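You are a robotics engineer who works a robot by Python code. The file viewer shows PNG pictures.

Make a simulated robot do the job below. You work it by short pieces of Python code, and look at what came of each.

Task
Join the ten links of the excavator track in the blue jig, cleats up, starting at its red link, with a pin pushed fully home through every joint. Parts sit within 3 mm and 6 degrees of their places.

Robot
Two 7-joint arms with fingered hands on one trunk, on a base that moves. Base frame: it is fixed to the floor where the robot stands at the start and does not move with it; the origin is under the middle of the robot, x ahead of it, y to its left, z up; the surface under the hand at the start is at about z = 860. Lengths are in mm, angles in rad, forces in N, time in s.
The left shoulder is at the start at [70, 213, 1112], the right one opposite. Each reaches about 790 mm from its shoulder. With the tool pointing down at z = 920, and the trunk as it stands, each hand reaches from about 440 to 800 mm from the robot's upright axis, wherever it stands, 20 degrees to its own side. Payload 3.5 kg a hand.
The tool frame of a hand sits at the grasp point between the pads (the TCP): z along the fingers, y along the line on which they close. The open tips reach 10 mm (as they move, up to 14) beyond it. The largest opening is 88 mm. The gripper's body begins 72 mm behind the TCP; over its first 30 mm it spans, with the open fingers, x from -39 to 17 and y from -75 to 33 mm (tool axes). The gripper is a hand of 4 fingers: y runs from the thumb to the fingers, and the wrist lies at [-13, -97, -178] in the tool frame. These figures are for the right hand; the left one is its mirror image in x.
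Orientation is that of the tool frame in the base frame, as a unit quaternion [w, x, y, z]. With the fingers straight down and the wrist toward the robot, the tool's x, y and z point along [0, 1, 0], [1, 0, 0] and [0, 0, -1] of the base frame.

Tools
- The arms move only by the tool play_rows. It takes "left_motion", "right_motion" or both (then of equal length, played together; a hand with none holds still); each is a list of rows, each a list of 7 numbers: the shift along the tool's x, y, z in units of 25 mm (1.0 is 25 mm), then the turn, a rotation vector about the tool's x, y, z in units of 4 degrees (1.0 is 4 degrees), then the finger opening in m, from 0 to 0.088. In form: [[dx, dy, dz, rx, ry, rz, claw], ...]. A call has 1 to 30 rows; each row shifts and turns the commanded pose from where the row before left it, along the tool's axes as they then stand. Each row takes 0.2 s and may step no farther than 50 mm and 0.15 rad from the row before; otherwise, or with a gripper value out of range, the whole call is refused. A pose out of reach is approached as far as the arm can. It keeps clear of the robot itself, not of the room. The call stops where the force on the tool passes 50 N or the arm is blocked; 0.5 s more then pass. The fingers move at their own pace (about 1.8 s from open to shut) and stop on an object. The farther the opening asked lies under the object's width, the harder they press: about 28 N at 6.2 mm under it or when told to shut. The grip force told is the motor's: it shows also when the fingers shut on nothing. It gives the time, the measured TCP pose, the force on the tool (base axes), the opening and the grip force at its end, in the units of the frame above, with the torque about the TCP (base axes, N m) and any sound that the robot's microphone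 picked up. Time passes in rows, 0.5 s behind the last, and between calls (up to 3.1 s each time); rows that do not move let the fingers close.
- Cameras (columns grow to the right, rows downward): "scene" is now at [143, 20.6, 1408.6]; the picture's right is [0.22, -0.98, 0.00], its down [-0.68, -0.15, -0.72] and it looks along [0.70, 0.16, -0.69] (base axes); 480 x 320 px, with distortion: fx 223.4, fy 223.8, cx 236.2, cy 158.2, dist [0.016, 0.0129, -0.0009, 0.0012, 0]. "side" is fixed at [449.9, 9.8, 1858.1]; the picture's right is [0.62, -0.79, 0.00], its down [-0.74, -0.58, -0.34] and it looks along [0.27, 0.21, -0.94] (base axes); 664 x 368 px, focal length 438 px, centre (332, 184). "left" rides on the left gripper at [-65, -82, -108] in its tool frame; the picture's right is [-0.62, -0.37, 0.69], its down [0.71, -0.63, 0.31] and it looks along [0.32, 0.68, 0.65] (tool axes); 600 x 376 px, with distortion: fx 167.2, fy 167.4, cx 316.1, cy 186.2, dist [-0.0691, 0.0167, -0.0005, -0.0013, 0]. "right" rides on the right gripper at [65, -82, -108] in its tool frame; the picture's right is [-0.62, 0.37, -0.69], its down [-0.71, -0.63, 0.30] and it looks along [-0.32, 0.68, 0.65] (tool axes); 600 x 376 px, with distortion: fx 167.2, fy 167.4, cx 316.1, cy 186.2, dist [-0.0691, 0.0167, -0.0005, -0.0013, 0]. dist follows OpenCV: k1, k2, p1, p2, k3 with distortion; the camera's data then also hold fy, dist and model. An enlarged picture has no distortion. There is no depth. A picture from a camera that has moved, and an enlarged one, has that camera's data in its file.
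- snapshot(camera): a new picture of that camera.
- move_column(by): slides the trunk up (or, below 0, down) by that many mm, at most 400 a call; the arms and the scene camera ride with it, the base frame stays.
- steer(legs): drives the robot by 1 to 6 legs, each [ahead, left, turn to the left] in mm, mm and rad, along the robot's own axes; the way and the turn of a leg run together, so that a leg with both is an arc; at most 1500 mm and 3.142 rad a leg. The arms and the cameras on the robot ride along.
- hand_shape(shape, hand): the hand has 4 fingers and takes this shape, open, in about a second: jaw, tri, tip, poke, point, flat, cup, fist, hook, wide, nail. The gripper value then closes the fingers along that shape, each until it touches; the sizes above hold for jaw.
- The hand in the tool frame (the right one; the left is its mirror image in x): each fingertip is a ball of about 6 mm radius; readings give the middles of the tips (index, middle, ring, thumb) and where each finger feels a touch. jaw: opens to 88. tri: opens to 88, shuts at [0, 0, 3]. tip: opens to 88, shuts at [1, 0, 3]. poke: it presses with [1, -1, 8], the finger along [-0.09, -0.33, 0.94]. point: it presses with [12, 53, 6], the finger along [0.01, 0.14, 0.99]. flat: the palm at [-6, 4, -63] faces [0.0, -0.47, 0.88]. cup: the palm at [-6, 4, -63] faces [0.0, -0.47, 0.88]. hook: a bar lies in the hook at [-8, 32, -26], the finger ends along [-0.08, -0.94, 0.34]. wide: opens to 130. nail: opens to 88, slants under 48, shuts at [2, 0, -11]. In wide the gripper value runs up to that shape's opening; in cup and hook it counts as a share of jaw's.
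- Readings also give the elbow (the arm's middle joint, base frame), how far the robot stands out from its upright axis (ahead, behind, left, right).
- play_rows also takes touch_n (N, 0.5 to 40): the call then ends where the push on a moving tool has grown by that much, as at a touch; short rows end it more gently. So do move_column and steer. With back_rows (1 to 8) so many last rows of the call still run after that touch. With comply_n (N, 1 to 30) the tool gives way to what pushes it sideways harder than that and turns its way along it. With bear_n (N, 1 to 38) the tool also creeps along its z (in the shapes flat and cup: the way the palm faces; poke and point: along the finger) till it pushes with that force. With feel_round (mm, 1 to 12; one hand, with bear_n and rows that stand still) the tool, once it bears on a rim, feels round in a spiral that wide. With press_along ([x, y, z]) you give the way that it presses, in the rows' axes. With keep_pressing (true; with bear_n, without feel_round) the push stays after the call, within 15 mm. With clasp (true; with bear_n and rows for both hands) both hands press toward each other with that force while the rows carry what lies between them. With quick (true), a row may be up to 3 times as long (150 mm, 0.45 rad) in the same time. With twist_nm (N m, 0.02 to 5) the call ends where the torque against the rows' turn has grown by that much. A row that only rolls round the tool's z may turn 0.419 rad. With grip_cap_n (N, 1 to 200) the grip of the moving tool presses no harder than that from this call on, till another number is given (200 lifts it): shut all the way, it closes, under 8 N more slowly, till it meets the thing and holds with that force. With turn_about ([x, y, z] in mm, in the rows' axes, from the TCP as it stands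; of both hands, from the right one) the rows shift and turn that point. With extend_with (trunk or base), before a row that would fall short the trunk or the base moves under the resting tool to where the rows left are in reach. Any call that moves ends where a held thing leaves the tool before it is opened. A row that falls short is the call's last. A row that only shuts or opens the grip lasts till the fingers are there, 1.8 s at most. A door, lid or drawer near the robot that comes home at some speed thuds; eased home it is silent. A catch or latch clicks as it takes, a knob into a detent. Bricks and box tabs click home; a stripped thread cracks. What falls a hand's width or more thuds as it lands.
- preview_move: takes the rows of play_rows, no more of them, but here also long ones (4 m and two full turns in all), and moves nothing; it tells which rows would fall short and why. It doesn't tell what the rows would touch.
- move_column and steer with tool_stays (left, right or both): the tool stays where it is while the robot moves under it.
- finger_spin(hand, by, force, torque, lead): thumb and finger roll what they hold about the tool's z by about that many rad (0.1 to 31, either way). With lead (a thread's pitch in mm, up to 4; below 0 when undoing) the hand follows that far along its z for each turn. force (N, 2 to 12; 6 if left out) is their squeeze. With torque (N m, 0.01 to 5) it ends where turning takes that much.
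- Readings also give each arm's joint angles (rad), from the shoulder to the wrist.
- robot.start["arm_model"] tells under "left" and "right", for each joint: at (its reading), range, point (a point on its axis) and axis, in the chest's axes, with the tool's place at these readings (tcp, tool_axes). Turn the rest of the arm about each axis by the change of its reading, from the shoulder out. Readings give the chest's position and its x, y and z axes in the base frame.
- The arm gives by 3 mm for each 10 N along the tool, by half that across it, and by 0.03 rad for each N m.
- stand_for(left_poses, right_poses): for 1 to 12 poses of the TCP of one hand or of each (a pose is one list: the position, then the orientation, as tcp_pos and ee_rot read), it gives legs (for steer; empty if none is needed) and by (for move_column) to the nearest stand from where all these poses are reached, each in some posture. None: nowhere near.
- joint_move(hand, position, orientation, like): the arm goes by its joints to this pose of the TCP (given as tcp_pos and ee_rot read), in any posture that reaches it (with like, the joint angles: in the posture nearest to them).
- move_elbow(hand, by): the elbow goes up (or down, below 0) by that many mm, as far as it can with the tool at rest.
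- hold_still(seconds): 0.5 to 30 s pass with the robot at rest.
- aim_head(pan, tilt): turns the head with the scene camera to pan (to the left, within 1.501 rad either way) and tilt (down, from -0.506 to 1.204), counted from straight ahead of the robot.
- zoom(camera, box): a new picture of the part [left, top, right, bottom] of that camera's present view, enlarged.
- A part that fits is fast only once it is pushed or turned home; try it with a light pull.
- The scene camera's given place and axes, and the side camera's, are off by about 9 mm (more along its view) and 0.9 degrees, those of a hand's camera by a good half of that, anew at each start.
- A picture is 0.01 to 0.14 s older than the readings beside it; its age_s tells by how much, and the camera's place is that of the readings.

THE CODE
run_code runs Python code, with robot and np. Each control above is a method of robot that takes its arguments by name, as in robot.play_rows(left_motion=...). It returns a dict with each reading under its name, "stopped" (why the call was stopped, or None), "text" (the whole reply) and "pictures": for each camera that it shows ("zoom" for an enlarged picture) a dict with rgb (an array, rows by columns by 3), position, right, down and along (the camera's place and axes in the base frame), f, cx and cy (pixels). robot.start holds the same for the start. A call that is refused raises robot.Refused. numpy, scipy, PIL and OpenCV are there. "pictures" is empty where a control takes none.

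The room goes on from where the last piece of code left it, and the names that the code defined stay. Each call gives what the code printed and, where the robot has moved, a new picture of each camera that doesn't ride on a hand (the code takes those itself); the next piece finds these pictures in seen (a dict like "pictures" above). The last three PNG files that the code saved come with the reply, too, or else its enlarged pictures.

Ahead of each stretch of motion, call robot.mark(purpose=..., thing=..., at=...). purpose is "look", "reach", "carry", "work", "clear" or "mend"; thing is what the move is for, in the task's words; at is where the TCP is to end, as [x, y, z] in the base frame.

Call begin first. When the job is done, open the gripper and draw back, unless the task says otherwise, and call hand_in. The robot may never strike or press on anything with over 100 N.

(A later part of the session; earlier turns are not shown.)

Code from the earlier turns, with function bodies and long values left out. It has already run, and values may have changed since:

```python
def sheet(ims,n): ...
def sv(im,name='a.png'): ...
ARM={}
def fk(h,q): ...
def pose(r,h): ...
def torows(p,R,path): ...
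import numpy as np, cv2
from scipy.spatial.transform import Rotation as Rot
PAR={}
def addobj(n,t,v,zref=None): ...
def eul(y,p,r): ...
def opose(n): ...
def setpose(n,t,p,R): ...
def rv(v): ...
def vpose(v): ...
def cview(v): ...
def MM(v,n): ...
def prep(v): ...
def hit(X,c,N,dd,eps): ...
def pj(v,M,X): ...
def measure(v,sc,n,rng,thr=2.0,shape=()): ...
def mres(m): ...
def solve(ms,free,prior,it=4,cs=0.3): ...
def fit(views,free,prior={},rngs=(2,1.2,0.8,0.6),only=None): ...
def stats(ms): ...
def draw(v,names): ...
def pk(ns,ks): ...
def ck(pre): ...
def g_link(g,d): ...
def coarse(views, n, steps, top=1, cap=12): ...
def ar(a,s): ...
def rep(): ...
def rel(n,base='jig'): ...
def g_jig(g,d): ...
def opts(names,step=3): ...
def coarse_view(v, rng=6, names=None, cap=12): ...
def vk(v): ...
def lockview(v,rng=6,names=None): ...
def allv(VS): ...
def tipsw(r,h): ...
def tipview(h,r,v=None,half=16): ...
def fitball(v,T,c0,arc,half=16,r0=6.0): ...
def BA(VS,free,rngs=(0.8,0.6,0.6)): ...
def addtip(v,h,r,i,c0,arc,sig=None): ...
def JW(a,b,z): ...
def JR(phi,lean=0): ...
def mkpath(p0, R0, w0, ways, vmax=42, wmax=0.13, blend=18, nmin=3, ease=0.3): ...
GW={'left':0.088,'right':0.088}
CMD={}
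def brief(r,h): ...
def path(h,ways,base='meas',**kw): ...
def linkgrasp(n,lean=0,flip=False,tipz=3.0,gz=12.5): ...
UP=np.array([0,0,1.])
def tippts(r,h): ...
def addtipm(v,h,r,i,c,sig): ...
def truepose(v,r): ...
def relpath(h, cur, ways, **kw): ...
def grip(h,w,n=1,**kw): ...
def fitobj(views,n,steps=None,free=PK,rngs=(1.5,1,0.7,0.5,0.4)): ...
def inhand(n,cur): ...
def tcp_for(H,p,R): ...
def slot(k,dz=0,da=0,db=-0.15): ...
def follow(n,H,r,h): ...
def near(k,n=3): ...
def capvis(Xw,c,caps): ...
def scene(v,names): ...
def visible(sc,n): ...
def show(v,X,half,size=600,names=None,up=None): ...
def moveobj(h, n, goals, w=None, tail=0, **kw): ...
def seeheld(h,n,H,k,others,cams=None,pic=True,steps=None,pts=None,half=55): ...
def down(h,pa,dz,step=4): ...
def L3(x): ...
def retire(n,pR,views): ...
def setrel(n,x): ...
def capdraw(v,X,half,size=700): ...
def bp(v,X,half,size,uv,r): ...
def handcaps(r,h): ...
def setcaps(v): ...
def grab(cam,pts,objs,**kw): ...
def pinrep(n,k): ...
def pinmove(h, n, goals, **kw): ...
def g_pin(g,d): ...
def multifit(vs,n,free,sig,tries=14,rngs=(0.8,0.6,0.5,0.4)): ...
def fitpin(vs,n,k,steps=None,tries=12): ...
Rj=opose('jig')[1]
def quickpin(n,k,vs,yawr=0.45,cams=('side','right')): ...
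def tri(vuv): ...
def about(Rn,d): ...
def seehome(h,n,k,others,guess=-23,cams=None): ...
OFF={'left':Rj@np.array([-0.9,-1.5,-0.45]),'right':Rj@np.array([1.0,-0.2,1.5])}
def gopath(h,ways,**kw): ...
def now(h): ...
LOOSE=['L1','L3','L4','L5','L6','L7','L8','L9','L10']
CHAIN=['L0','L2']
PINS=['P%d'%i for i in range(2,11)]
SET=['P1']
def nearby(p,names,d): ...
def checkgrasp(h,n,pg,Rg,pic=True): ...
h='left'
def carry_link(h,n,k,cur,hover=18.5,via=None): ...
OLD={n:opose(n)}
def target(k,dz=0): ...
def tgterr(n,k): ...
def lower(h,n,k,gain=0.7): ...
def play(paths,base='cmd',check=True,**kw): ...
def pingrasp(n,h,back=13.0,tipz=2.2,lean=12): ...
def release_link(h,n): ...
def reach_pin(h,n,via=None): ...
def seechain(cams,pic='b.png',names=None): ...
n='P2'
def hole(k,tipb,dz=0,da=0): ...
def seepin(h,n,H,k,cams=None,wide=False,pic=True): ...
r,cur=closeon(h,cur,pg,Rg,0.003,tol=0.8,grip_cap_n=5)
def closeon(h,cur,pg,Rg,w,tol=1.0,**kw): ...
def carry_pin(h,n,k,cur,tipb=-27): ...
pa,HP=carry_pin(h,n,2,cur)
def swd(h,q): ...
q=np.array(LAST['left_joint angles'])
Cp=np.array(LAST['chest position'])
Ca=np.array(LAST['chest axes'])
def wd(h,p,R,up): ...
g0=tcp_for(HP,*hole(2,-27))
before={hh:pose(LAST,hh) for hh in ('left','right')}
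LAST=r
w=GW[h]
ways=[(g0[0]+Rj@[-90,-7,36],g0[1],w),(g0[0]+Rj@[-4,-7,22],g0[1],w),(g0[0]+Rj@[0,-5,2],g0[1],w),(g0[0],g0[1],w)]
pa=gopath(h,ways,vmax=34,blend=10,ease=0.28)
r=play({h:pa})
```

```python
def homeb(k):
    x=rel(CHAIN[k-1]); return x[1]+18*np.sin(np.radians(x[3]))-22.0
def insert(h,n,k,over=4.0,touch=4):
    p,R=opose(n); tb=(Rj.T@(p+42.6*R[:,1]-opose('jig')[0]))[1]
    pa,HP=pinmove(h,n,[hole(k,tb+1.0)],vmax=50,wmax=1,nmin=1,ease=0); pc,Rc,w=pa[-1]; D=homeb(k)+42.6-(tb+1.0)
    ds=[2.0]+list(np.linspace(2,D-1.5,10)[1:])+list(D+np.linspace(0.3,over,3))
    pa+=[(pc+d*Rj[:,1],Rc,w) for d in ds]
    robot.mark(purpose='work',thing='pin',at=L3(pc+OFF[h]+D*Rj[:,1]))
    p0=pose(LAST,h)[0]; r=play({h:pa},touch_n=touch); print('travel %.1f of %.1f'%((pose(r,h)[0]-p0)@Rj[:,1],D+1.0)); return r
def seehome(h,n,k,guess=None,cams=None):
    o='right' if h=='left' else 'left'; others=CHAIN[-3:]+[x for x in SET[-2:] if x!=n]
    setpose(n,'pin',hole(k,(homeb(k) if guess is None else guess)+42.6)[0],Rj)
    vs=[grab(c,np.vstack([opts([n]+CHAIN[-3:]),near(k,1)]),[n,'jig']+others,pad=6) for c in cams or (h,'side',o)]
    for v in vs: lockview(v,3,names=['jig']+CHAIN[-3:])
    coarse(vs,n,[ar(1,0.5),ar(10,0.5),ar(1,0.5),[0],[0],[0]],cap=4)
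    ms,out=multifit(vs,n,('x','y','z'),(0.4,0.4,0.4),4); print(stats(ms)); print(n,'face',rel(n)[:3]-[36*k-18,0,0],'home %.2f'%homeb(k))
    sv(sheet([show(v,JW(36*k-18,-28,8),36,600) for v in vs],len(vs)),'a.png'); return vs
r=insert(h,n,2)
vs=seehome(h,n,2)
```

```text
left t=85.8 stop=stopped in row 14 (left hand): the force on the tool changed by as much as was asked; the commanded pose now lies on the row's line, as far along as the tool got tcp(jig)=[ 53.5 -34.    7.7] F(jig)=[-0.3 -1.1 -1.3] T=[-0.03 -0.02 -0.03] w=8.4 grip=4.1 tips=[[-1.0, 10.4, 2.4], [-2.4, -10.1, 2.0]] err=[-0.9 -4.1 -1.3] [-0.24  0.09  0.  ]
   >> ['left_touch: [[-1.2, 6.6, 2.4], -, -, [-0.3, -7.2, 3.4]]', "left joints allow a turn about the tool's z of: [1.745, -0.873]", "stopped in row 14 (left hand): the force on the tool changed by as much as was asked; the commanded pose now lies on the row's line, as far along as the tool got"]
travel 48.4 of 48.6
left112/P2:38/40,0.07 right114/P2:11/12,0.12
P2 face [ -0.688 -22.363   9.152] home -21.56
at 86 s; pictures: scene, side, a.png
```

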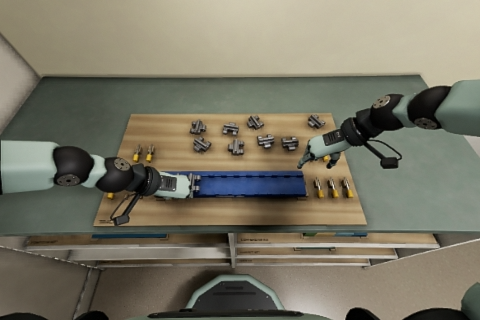

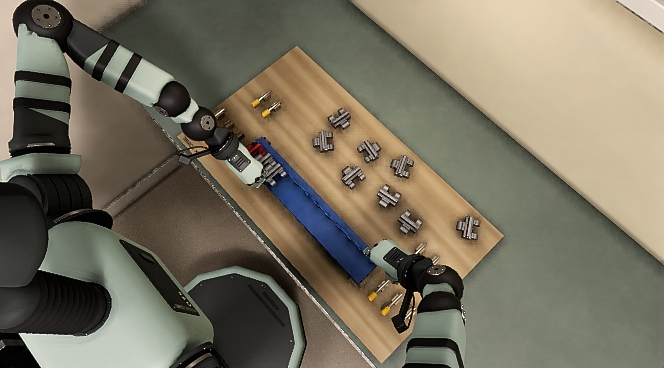

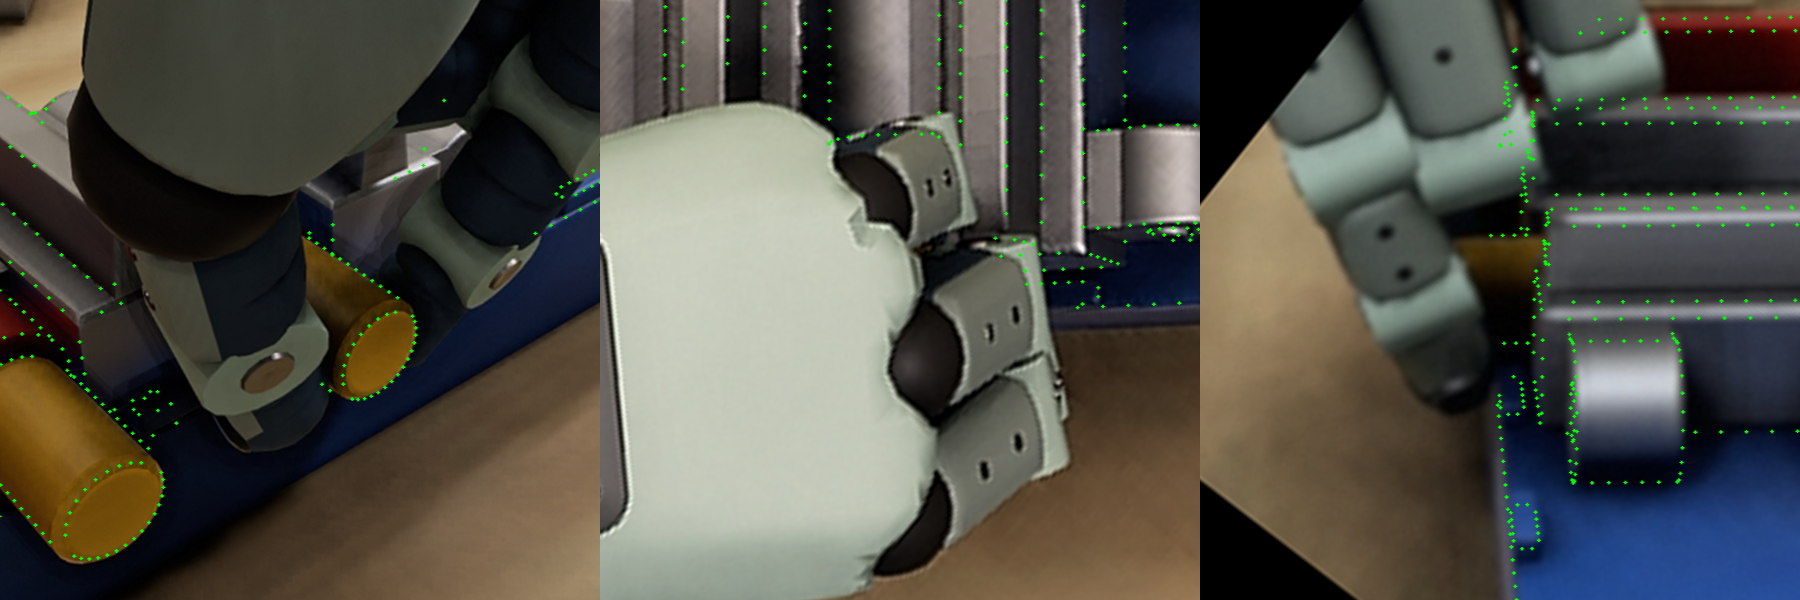

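```python
def press_open(h,d):
    pc,Rc=CMD[h]; w=GW[h]; b=Rj[:,1]
    r=play({h:[(pc+d*0.6*b,Rc,w),(pc+d*b,Rc,w),(pc+d*b,Rc,w)]},check=False)
    robot.mark(purpose='clear',thing='pin',at=L3(now(h)[0]))
    r=play({h:[(pc+d*b,Rc,0.019)]*2+[(pc+(d-3)*b+UP,Rc,0.019)]},check=False); return r
pc,Rc=CMD[h]; CMD[h]=(pc+Rj[:,1]*((pose(LAST,h)[0]-OFF[h]-pc)@Rj[:,1]),Rc)
r=press_open(h,3.5)
vs=seehome(h,n,2)
```

```text
left t=86.9 stop=None tcp(jig)=[ 54.9 -33.6   9.1] F(jig)=[-0.8 -6.   0.7] T=[-0.05  0.01  0.  ] w=6.5 grip=5.0 tips=[[-1.2, 8.4, 4.0], [-1.7, -10.5, 2.5]] err=[ 0.4 -3.8  0.1] [-0.34 -0.01 -0.13]
   >> ['left_touch: [[0.6, 7.9, 5.9], -, -, [-0.3, -7.3, 5.6]]', "left joints allow a turn about the tool's z of: [1.745, -1.047]"]
left t=89.7 stop=None tcp(jig)=[ 53.4 -33.4  11.3] F(jig)=[ 0.5 -1.3  0.9] T=[-0.04 -0.02 -0.01] w=20.4 grip=3.0 tips=[[-0.7, 13.3, 1.6], [-0.9, -11.4, 0.9]] err=[-1.  -0.5  1.3] [ 0.01 -0.   -0.02]
   >> ['left_touch: [[0.8, 10.2, 4.3], -, -, [0.3, -8.2, 4.7]]', "left joints allow a turn about the tool's z of: [1.745, -0.873]"]
left115/P2:41/42,0.08 right117/P2:21/27,0.24
P2 face [ -0.174 -22.84    9.652] home -21.56
at 90 s; pictures: scene, side, a.png
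```

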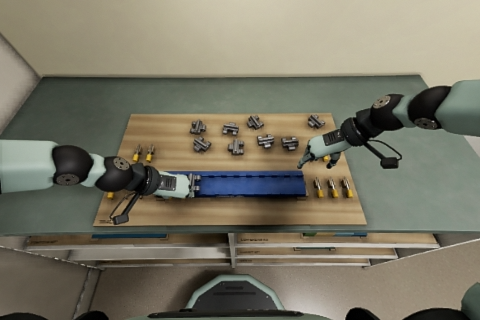

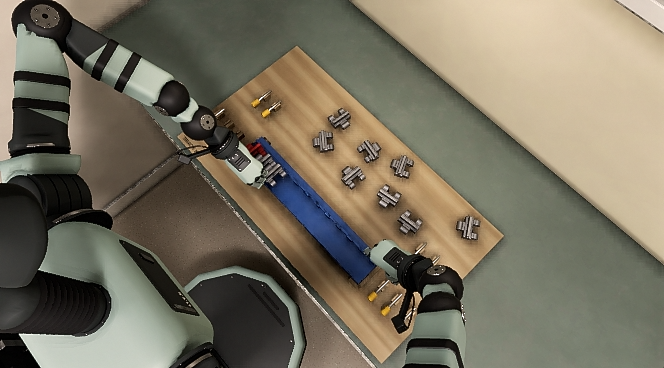

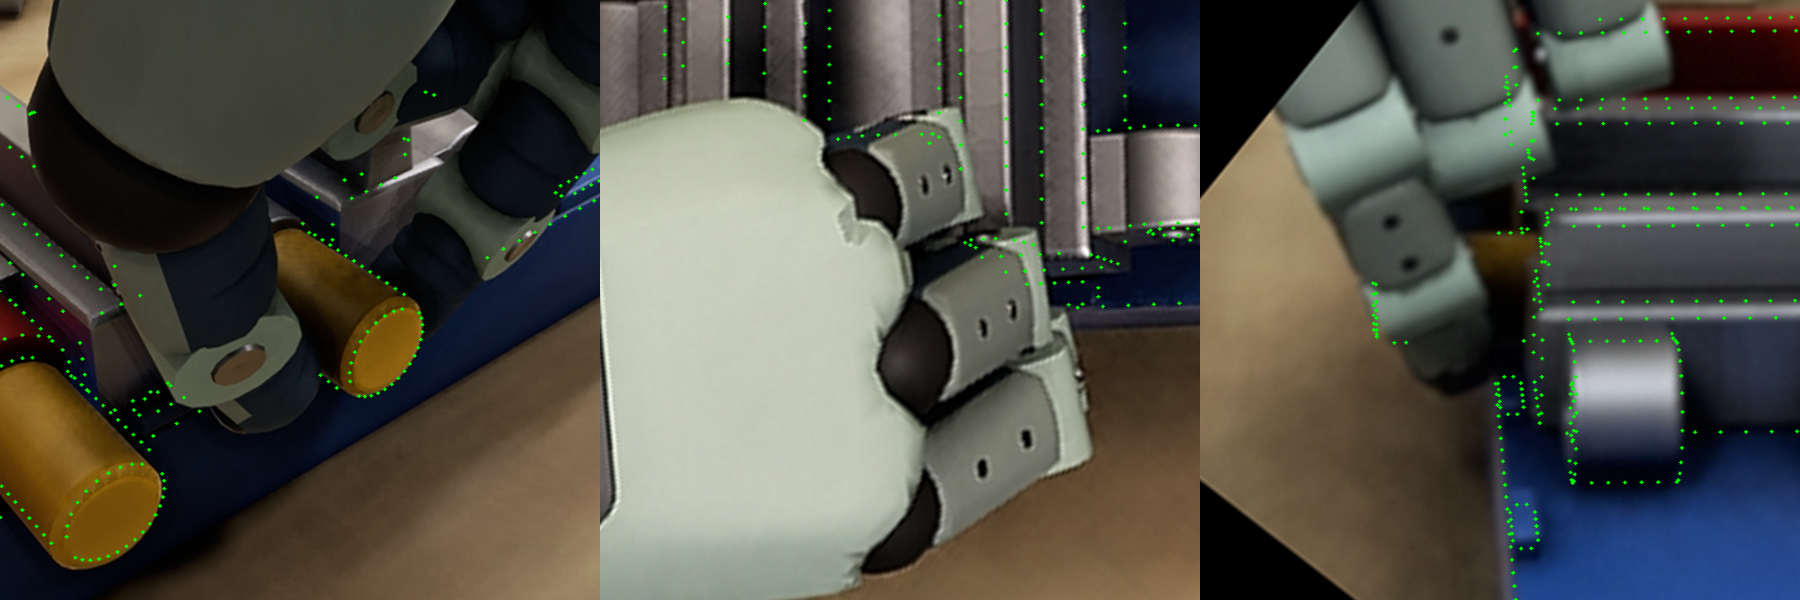

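```python
print(LAST['text'])
vv=[grab(c,np.vstack([opts([n]),tippts(LAST,h)]),[n,'jig','L2','L1'],pad=8) for c in (h,'right','scene')]
for a,b in zip(vv,[vs[0],vs[2]]):
    for x,y in zip(vk(a),vk(b)): PAR[x]=PAR[y]
def bright(im,g=0.6): return (255*(im/255.)**g).astype(np.uint8)
sv(sheet([bright(show(v,JW(54,-31,8),22,800,names=[])) for v in vv[:2]],2),'a.png')
```

```text
time_s: 89.7
left_tcp_pos: [631.2, 382.5, 901.2]
left_ee_rot: [0.012, 0.988, -0.085, 0.126]
left_ft_force: [-1.4, -0.3, 0.9]
left_wrist_torque: [-0.01, 0.04, -0.01]
left_gripper_width: 20.4
left_finger_force: 3.0
left_shape: tip
left_fingertips: [[-0.7, 13.3, 1.6], [7.5, -3.5, -45.4], [20.7, -6.0, -49.7], [-0.9, -11.4, 0.9]]
left_touch: [[0.8, 10.2, 4.3], -, -, [0.3, -8.2, 4.7]]
left_joint angles: [2.093, 0.911, 0.613, 2.276, 0.279, 0.012, -2.087]
left_elbow: [550.0, 704.4, 1257.6]
right_tcp_pos: [627.0, 32.2, 960.9]
right_ee_rot: [-0.001, 0.08, 0.997, 0.002]
right_ft_force: [0.4, 0.4, 0.6]
right_wrist_torque: [0.01, 0.03, 0.0]
right_gripper_width: 63.1
right_finger_force: 0.1
right_shape: tip
right_fingertips: [[0.4, 37.8, 3.8], [-7.9, -2.7, -38.7], [-21.3, -5.6, -46.3], [-0.2, -38.1, 2.3]]
right_joint angles: [2.412, 0.731, 0.248, 1.897, 0.099, -0.684, -1.887]
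right_elbow: [404.7, -125.3, 1332.5]
left joints allow a turn about the tool's z of: [1.745, -0.873]
trunk travel left (down, up): [-746.0, 94.0]
robot x, y, heading: [233.5, 317.0, -0.165]
stands out: [495.0, 265.0, 511.0, 481.0]
chest position: [234.7, 313.3, 1182.6]
chest axes: [[0.9872, -0.1597, -0.0026], [0.1597, 0.9872, 0.0002], [0.0025, -0.0006, 1.0]]
head pan, tilt: [0.0, 1.0]
at 90 s; pictures: a.png
```

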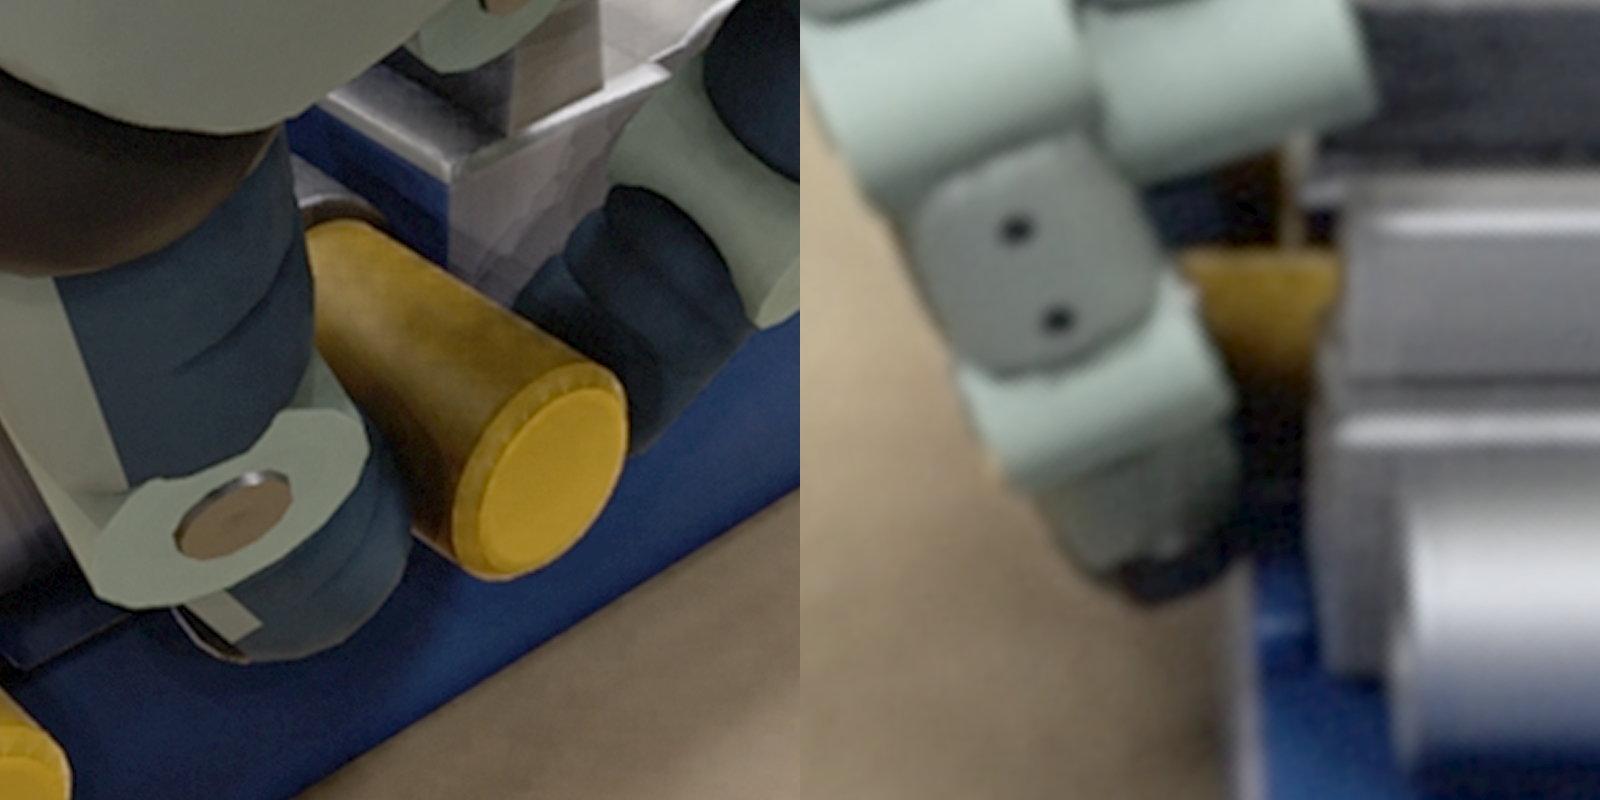

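```python
SET.append('P2'); setpose('P2','pin',hole(2,homeb(2)+42.6)[0],Rj)
def pingrasp(n,h,back=15.3,tipz=2.9,lean=10):
    p,R=opose(n); Rg=JR(-90,lean) if h=='left' else JR(90,-lean); return p-back*R[:,1]-Rg@[0,-0.6,tipz],Rg
def reach_link(h,n,lean=0,flip=False,gz=12.5,w=0.060,go=True):
    pg,Rg=linkgrasp(n,lean=lean,flip=flip,tipz=3.2,gz=gz); p,R=now(h); w0=GW[h]
    robot.mark(purpose='reach',thing='link',at=L3(pg))
    top=JW(0,0,52)[2]; pb=p-3*Rj[:,1]
    ways=[(pb+10*UP,R,w0),(pb+26*UP,R,w0),(np.r_[pb[:2],top],R,w),(np.r_[pg[:2],top-12],Rg,w),(pg+8*UP,Rg,w),(pg,Rg,w)]
    pa=gopath(h,ways,vmax=38,wmax=0.145,blend=14,ease=0.25); print(len(pa))
    if go: r=play({h:pa},grip_cap_n=200)
    return pg,Rg,pa
n='L3'; pg,Rg,pa=reach_link(h,n,flip=True,gz=13.0,go=False)
# preview the whole cycle first
H=(Rg.T@(opose(n)[0]-pg),Rg.T@opose(n)[1]); ph,Rh=tcp_for(H,*slot(3,0)); pp,Rp=pingrasp('P3',h)
ws=[(p_,R_,w_) for p_,R_,w_ in pa]+[(pg+60*UP,Rg,.05),((pg+ph)/2+50*UP,JR(-92),.05),(ph+40*UP,Rh,.05),(ph,Rh,.05),(ph+40*UP,Rh,.05),(pp+50*UP,Rp,.05),(pp,Rp,.05)]
print(robot.preview_move(left_motion=torows(*CMD[h],ws))['text'])
```

```text
17
every row is in reach
left fingertips at the last pose, as now bent (base frame): [[665.0, 571.0, 886.0], [667.0, 587.0, 933.0], [680.0, 587.0, 941.0], [668.0, 595.0, 887.0]]
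at 90 s; pictures: scene, side
```

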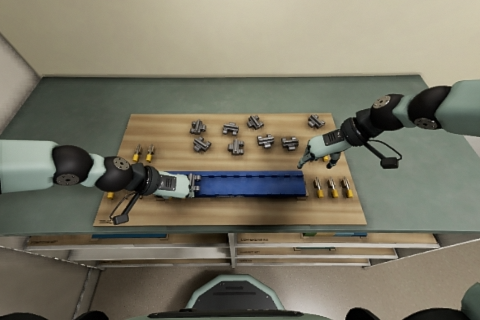

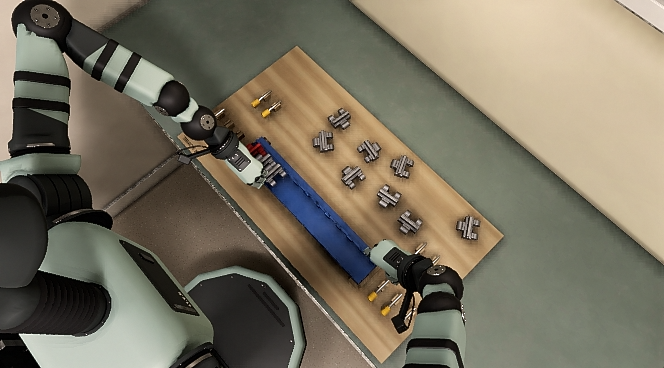

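```python
pg,Rg,pa=reach_link(h,n,flip=True,gz=13.0)
v,cur,d=checkgrasp(h,n,pg,Rg)
def seechain(cams,pic='b.png',names=None):
    k=len(CHAIN)-1; ob=CHAIN+SET+['jig']; names=names or CHAIN[-2:]
    vs=[grab(c,np.vstack([opts(CHAIN[-3:]+SET[-2:]),near(k,4)]),ob,pad=5) for c in cams]
    for v in vs: lockview(v,3,names=['jig','L0'])
    for n in names:
        if n=='L0': continue
        ms=fitobj(vs,n,[ar(1.5,0.5),ar(1.5,0.5),ar(1,0.5),[0],ar(0.04,0.02),ar(0.02,0.02)],rngs=(0.8,0.6,0.5)); print(n,rel(n)-[36*CHAIN.index(n),0,0,0,0,0],stats(ms))
    for n in SET[-2:]:
        j=SET.index(n)+1; coarse(vs,n,[ar(1,0.5),ar(3,0.5),ar(1,0.5),[0],[0],[0]],cap=4); ms=fitobj(vs,n,free=['x','y','z'],rngs=(0.8,0.6,0.5)); x=rel(n)[:3]-[36*j-18,0,0]; print(n,x,'gap %.2f'%(homeb(j)-x[1]),stats(ms))
    if pic: sv(sheet([show(v,JW(36*k-18,-5,10),60,600) for v in vs],len(vs)),pic)
    return vs
vs=seechain(['side','scene','right'])
```

```text
17
left t=94.1 stop=None tcp(jig)=[ 70.3 223.7  -7.8] F(jig)=[ 0.1 -0.3 -0.6] T=[-0.    0.01 -0.01] w=61.6 grip=0.0 tips=[[0.3, 36.4, 3.9], [0.2, -37.0, 3.4]] err=[-1.8  1.1 -2. ] [ 0.    0.   -0.19]
   >> ["left joints allow a turn about the tool's z of: [1.396, -0.873]"]
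left121/L3:178/184,0.07 left121/L4:239/269,0.08
tcp-goal (part axes) [-0.648 -2.132 -3.326] turn [ 0.02   0.123 -0.145] view [ 0.195  0.081  0.905 -0.044  1.358 -1.909]
L2 [ 0.21  -0.161 -0.132  0.592 -0.13   0.059] side122/L2:184/189,0.12 scene123/L2:176/179,0.11 right124/L2:77/81,0.17
L1 [-0.392  0.078 -0.504  1.122 -0.108 -0.141] side122/L1:236/249,0.12 scene123/L1:239/244,0.14 right124/L1:198/222,0.30
P1 [ -0.3   -23.025   7.758] gap 1.00 side122/P1:60/64,0.07 scene123/P1:64/64,0.08 right124/P1:38/42,0.21
P2 [  0.946 -22.249   8.025] gap 0.27 side122/P2:59/62,0.14 scene123/P2:63/64,0.10 right124/P2:43/50,0.19
at 94 s; pictures: scene, side, a.png, b.png
```

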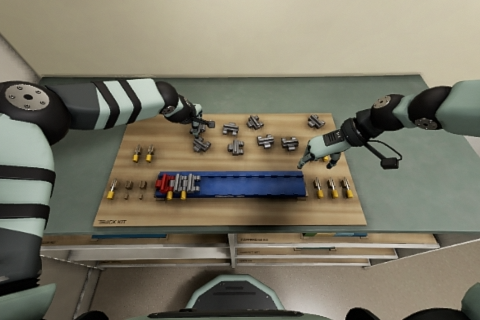

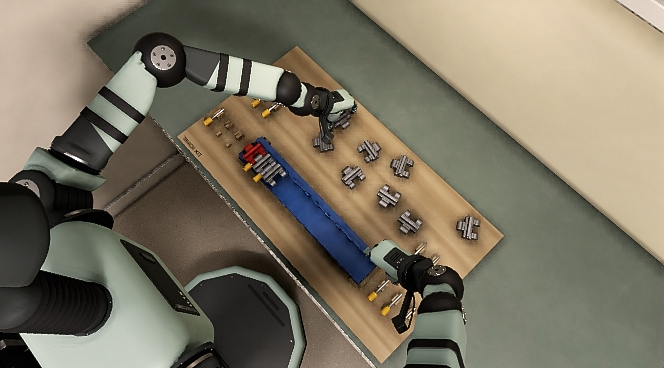

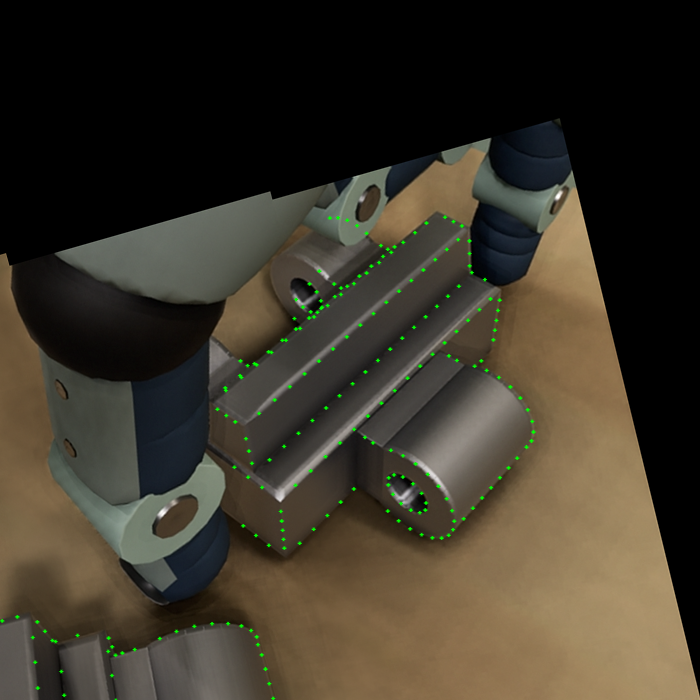

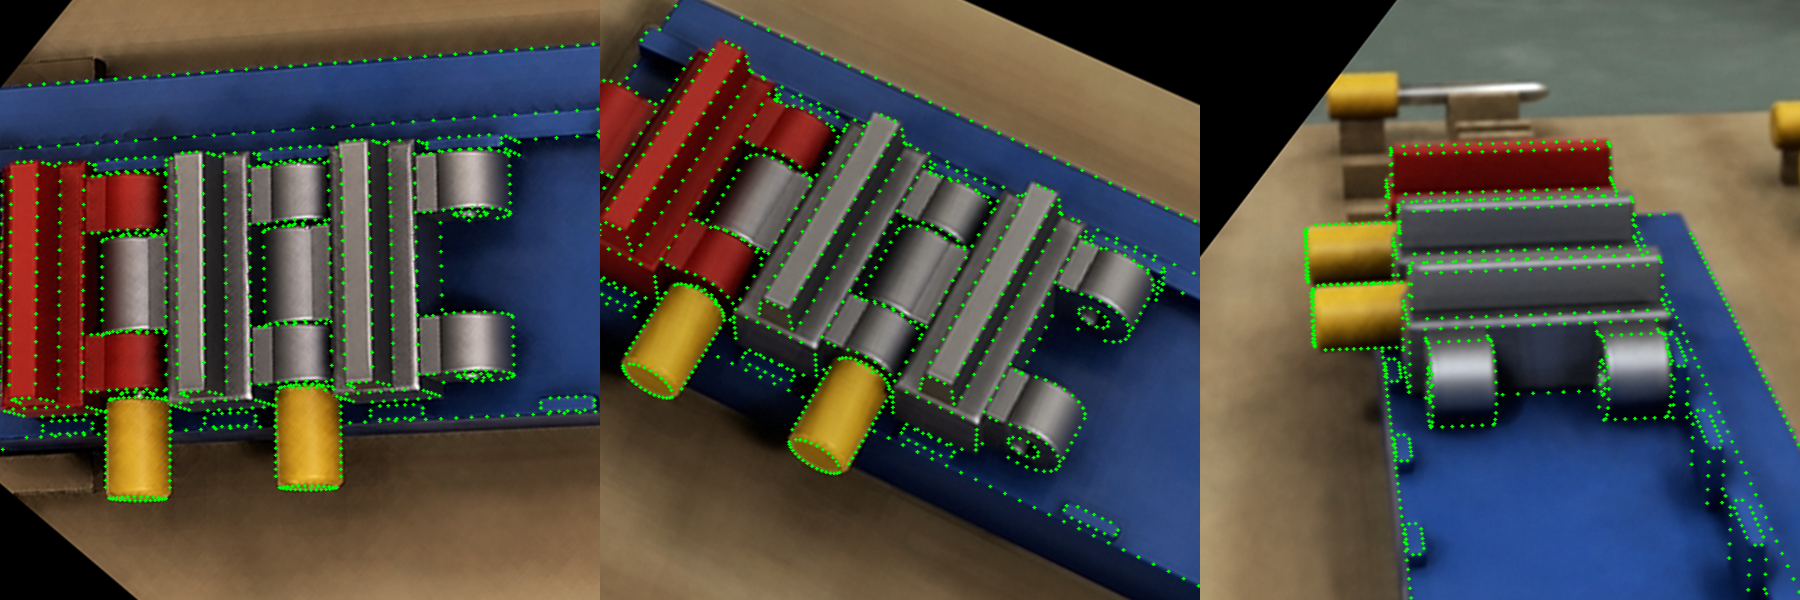

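```python
def closeon(h,cur,pg,Rg,w,tol=1.0,**kw):
    pc,Rc=CMD[h]; e=pg-cur[0]; pa=[]; OFF[h]=OFF[h]+0.5*(cur[0]-pc-OFF[h])
    if np.abs(e).max()>tol: pc=pc+e; pa=[(pc,Rc,GW[h])]; got=pg
    else: got=cur[0]
    pa+=[(pc,Rc,w)]
    r=play({h:pa},check=False,**kw); return r,(got,cur[1])
r,cur=closeon(h,cur,pg,Rg,0.042)
assert r[h+'_finger_force']>5
OLD[n]=opose(n); LOOSE.remove(n)
H=inhand(n,cur); ph,Rh=tcp_for(H,*target(3,19)); p,R=now(h); w=GW[h]; top=ph[2]+20
robot.mark(purpose='carry',thing='link',at=L3(ph-19*UP))
ways=[(np.r_[p[:2],top-8],R,w),(np.r_[(p[:2]+ph[:2])/2,top+4],JR(-92),w),(np.r_[ph[:2],top-4],Rh,w),(ph,Rh,w)]
pa=gopath(h,ways,vmax=45,wmax=0.148,blend=16,ease=0.1); print(len(pa))
if len(pa)>30:
    r=play({h:pa[:len(pa)//2]}); pa=pa[len(pa)//2:]
r=play({h:pa})
vs=seeheld(h,n,H,3,CHAIN[-3:]+SET[-2:],cams=[h,'side','scene','right'],steps=[ar(4,1),ar(4,1),ar(4,1),ar(0.03,0.03),ar(0.12,0.04),ar(0.03,0.03)]); tgterr(n,3)
```

```text
left t=95.8 stop=None tcp(jig)=[ 70.9 220.4  -3.9] F(jig)=[-0.4  0.1  0.1] T=[-0.04 -0.01 -0.01] w=39.5 grip=7.4 tips=[[0.0, 28.0, 2.5], [0.0, -29.5, 3.0]] err=[-0.5 -0.1 -1.4] [ 0.    0.   -0.19]
   >> ['left_touch: [[0.2, 25.3, 3.9], -, -, [-0.3, -25.6, 3.0]]', "left joints allow a turn about the tool's z of: [1.396, -0.873]"]
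25
left t=101.2 stop=None tcp(jig)=[108.6  -0.1  36.5] F(jig)=[-0.   0.7 -0.9] T=[ 0.    0.   -0.02] w=44.0 grip=8.6 tips=[[0.0, 28.0, 2.5], [0.6, -29.7, 3.6]] err=[-1.3  0.3 -0.4] [-0.12  0.11  0.16]
   >> ['left_touch: [[-0.3, 25.4, 2.1], -, -, [0.2, -24.6, 2.5]]', "left joints allow a turn about the tool's z of: [0.349, -6.283]"]
left125/L3:177/181,0.09 side126/L3:84/103,0.10 scene127/L3:91/96,0.17 right128/L3:181/223,0.24
L3 in jig [108.601   0.095  17.769  -0.03    1.752  -0.272]
off target [ 0.993  0.015 17.219] turn (a,b,z) [-0.272  1.752 -0.026]
at 101 s; pictures: scene, side, a.png
```

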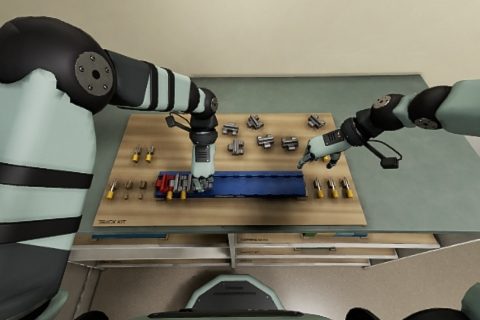

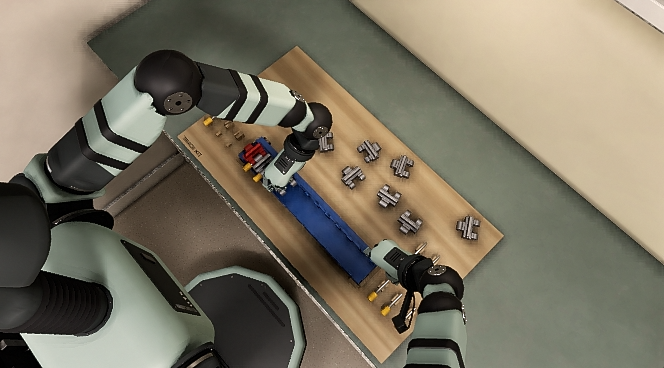

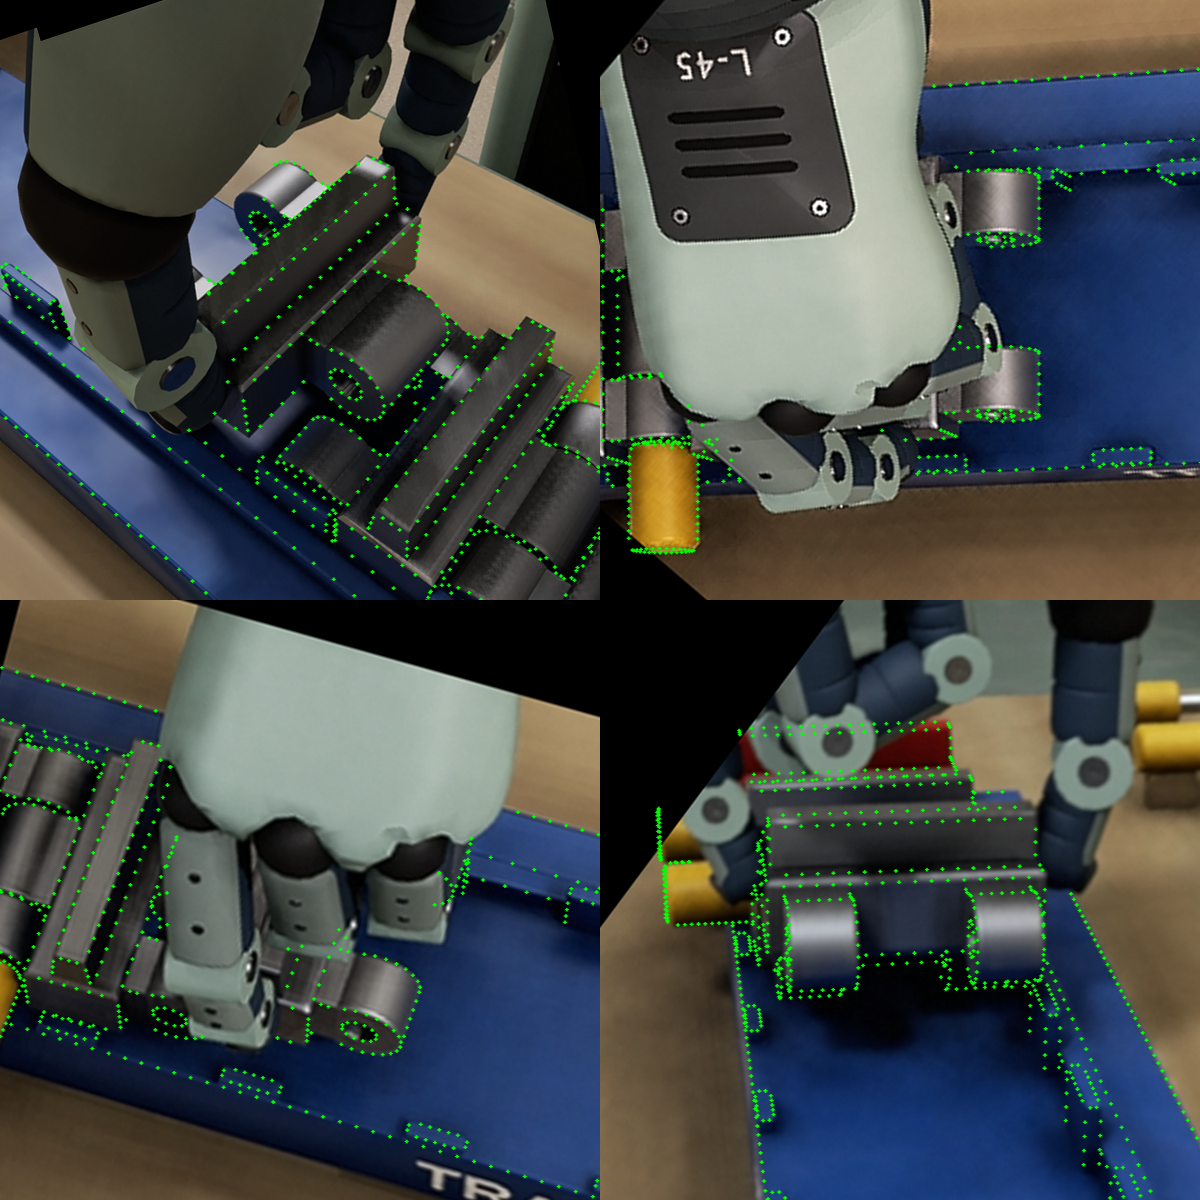

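```python
def target(k,dz=0):
    x=rel(CHAIN[k-1]); ya=np.radians(x[3]); b=x[1]+18*np.sin(ya); a=x[0]+36
    b=(max(b-0.77,-1.15)+min(b+0.77,0.5))/2
    return JW(np.clip(a,36*k-0.3,36*k+0.3),b,0.3+dz),opose('jig')[1]
def lower(h,n,k,gain=0.8):
    p,R=opose(n); g=target(k); e=Rj.T@(p-g[0]); rvv=Rot.from_matrix(g[1]@R.T).as_rotvec(); d0=max(e[2]-17.2,0.3)
    gp=p+Rj@(-e*[gain,gain,0])-d0*UP
    pa,H=moveobj(h,n,[(gp,rv(rvv*gain)@R)],vmax=50,wmax=1,nmin=1,ease=0)
    r=play({h:down(h,pa,e[2]-d0+1.0,4.5)},check=False,touch_n=4.5); return r,H
r,H=lower(h,n,3)
vs=seeheld(h,n,H,3,CHAIN[-3:]+SET[-2:],cams=[h,'side','right']); e,an=tgterr(n,3)
```

```text
left t=102.8 stop=None tcp(jig)=[106.8   0.1  19.4] F(jig)=[ 0.3 -0.4  1.1] T=[0.   0.05 0.01] w=44.0 grip=9.3 tips=[[0.0, 28.0, 2.5], [0.6, -29.7, 3.6]] err=[-1.9  0.6  1. ] [-0.49  0.44  0.14]
   >> ['left_touch: [[-0.1, 25.3, 4.1], -, -, [0.0, -25.0, 3.4]]', "left joints allow a turn about the tool's z of: [0.349, -6.283]"]
left129/L3:126/139,0.08 side130/L3:98/116,0.09 right131/L3:167/222,0.28
L3 in jig [108.271  -0.151  -0.164  -0.006  -0.569  -0.069]
off target [ 0.571 -0.231 -0.464] turn (a,b,z) [-0.069 -0.569 -0.007]
at 103 s; pictures: scene, side, a.png
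```

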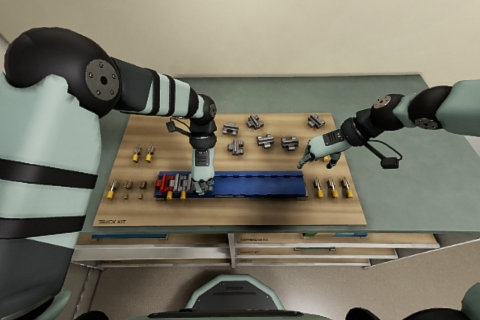

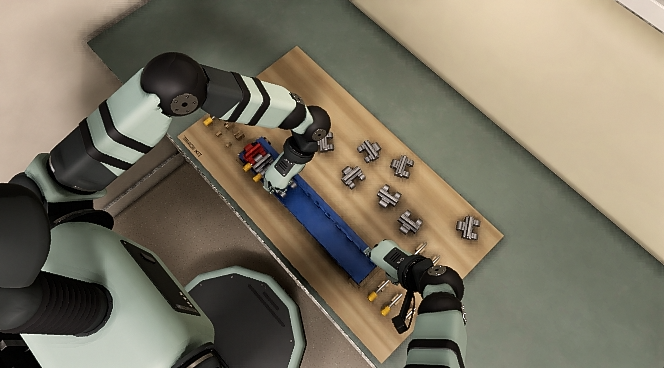

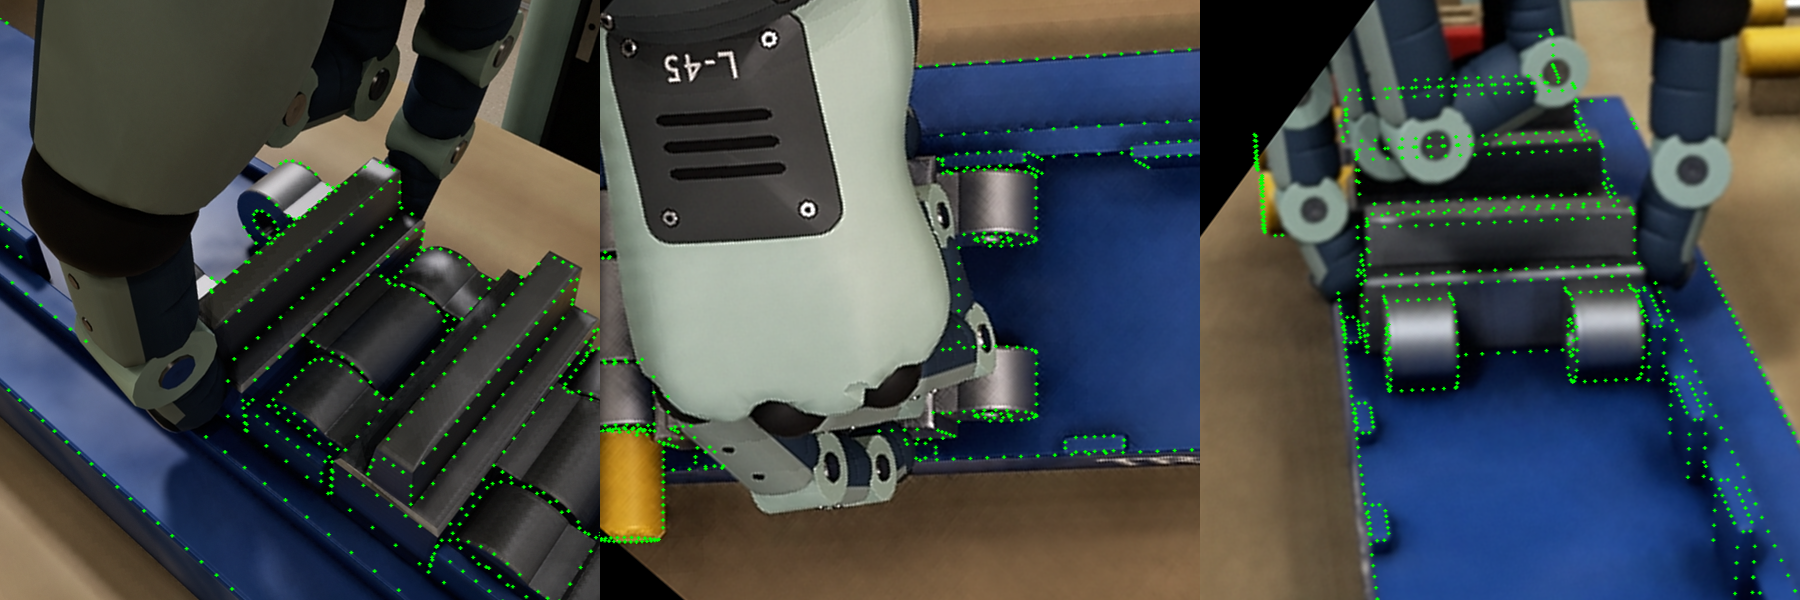

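```python
release_link(h,n)
n='P3'; pg,Rg=reach_pin(h,n)
v,cur,d=checkgrasp(h,n,pg,Rg)
vs=seechain(['side','scene','right'])
```

```text
left t=104.3 stop=None tcp(jig)=[107.7   0.2  18.8] F(jig)=[ 0.3  0.6 -0.1] T=[ 0.01 -0.02  0.02] w=57.1 grip=0.0 tips=[[0.3, 33.7, 3.2], [0.4, -35.7, 3.3]] err=[-1.   0.6  0.4] [-0.33  0.46  0.14]
   >> ["left joints allow a turn about the tool's z of: [0.349, -6.283]"]
17
left t=108.9 stop=None tcp(jig)=[-149.5  -31.6   -0.5] F(jig)=[0.  0.3 0. ] T=[-0.    0.02 -0.02] w=22.8 grip=0.1 tips=[[-0.4, 18.5, 3.0], [-0.2, -19.4, 3.3]] err=[-2.4 -0.6  0.4] [-0.21 -0.01  0.02]
   >> ["left joints allow a turn about the tool's z of: [1.571, -1.745]"]
left132/P3:41/41,0.03
tcp-goal (part axes) [-1.805 -2.689  3.212] turn [-0.077  0.016 -0.281] view [ 0.381 -0.057 -2.914  3.069 -0.281  4.885]
L1 [-0.285 -0.285 -0.144  0.463 -0.096 -0.159] side133/L1:201/207,0.13 scene134/L1:218/222,0.18 right135/L1:104/105,0.34
L3 [ 0.26  -0.151 -0.505  0.191 -0.118 -0.472] side133/L3:236/254,0.11 scene134/L3:241/244,0.15 right135/L3:196/222,0.37
P1 [ -0.207 -23.088   7.953] gap 1.06 side133/P1:60/64,0.08 scene134/P1:64/64,0.07 right135/P1:49/54,0.21
P2 [  0.992 -22.325   8.112] gap 0.35 side133/P2:60/63,0.17 scene134/P2:64/64,0.10 right135/P2:44/49,0.16
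at 109 s; pictures: scene, side, a.png, b.png
```

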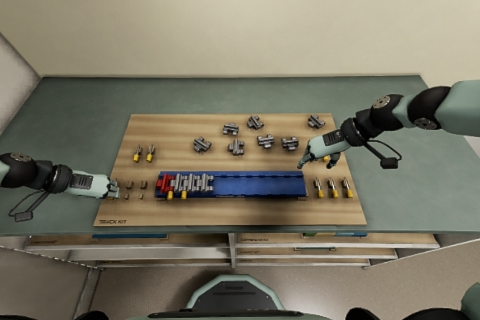

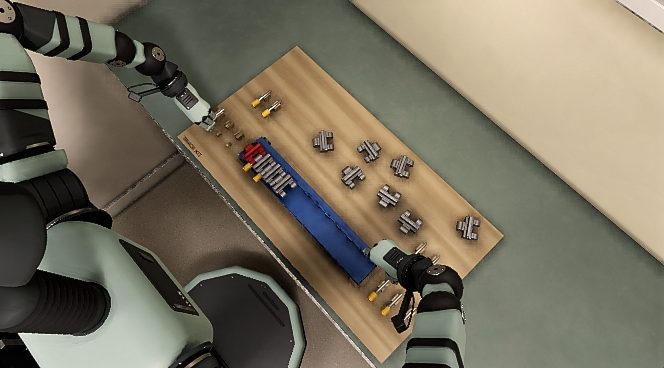

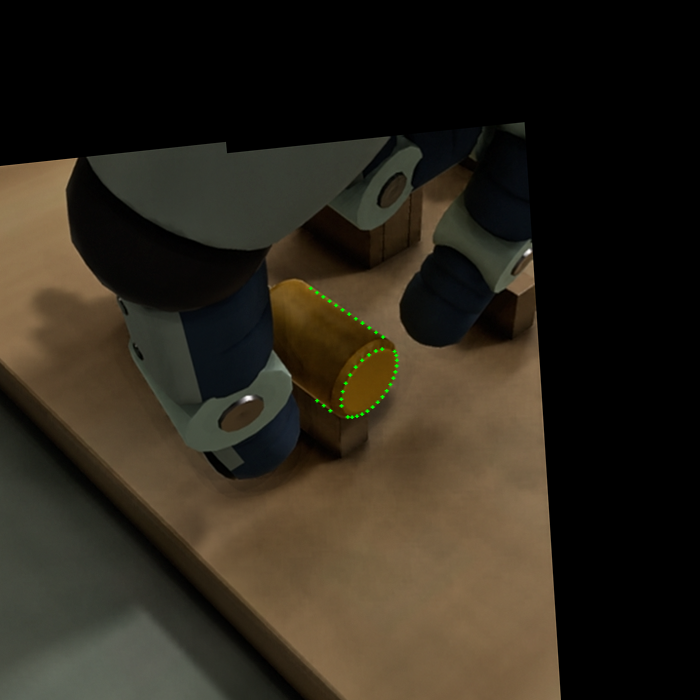

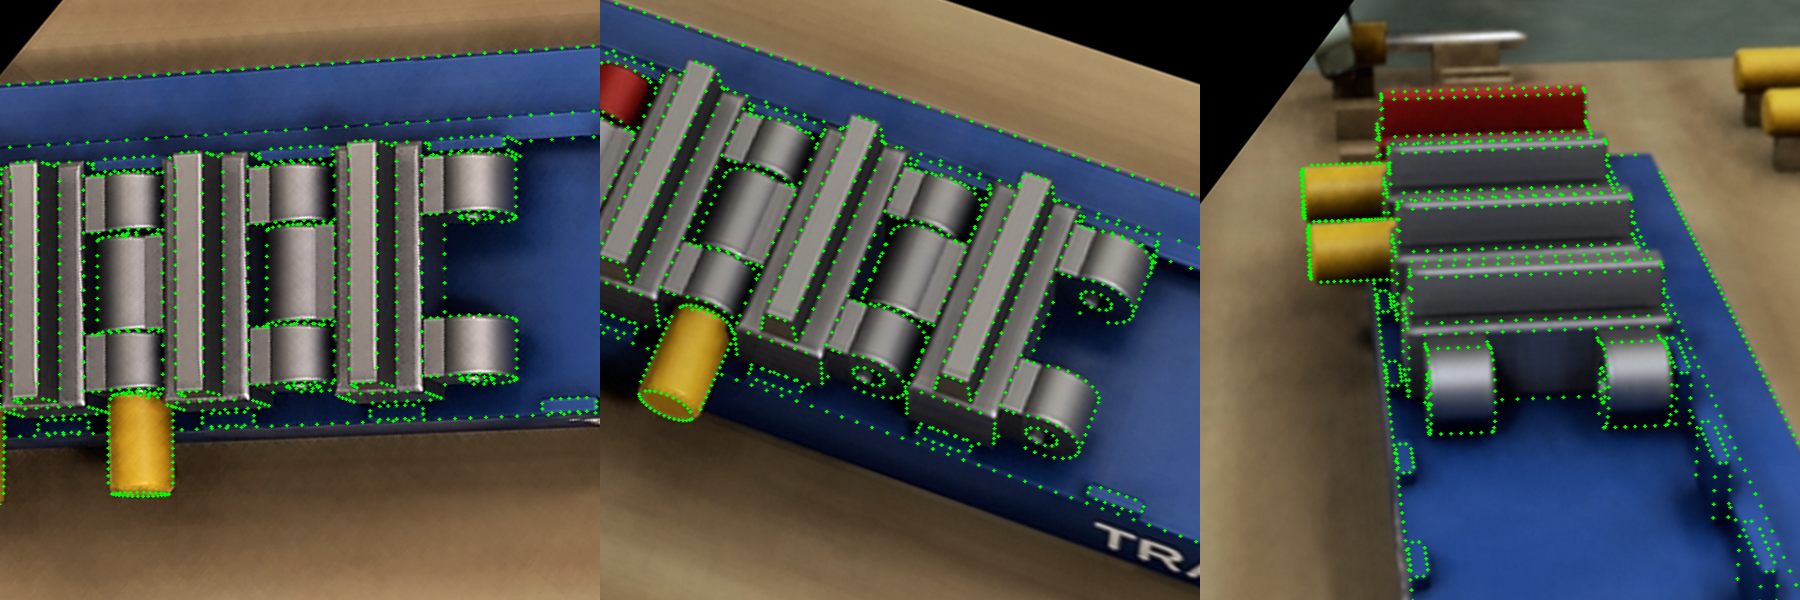

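```python
def checkgrasp(h,n,pg,Rg,pic=True):
    ob=nearby(pg,LOOSE+PINS,140); ob=sorted(ob,key=lambda x:np.linalg.norm(opose(x)[0]-pg))[:5]; pts=[opts(ob),tippts(LAST,h)]
    if n[0]=='P':
        J=opts(['jig'],5); pts.append(J[np.linalg.norm(J-pg,axis=1)<260]); ob=ob+['jig']+nearby(pg,CHAIN+SET,260)
    v=grab(h,np.vstack(pts),ob,pad=6)
    c=coarse_view(v,3); ms,_=fit([v],vk(v),{k:(0,1.2 if i<3 else 0.004) for i,k in enumerate(vk(v))},rngs=(2,1.5,1,0.7,0.5))
    print(stats(ms)); cur=truepose(v,LAST); R=opose(n)[1]
    d=R.T@(cur[0]-pg); print('tcp-goal (part axes)',d,'by reading',R.T@(pose(LAST,h)[0]-pg),'turn',np.degrees(R.T@Rot.from_matrix(cur[1]@Rg.T).as_rotvec()),'view',np.array([PAR[c] for c in vk(v)])*[1,1,1,1e3,1e3,1e3])
    if pic: sv(show(v,pg,90,800),'a.png')
    return v,cur,d
v,cur,d=checkgrasp(h,n,pg,Rg)
```

```text
left136/P3:41/42,0.16 left136/jig:107/120,0.19 left136/L0:123/153,0.14 left136/L2:44/73,0.25 left136/L1:62/76,0.27 left136/L3:73/76,0.27 left136/P1:58/60,0.20 left136/P2:42/46,0.30
tcp-goal (part axes) [-0.923 -2.329  1.932] by reading [-0.078 -1.022  1.643] turn [-0.157  0.014  0.028] view [ 0.798 -0.591 -1.304 -0.669 -0.383  0.757]
at 109 s; pictures: a.png
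```

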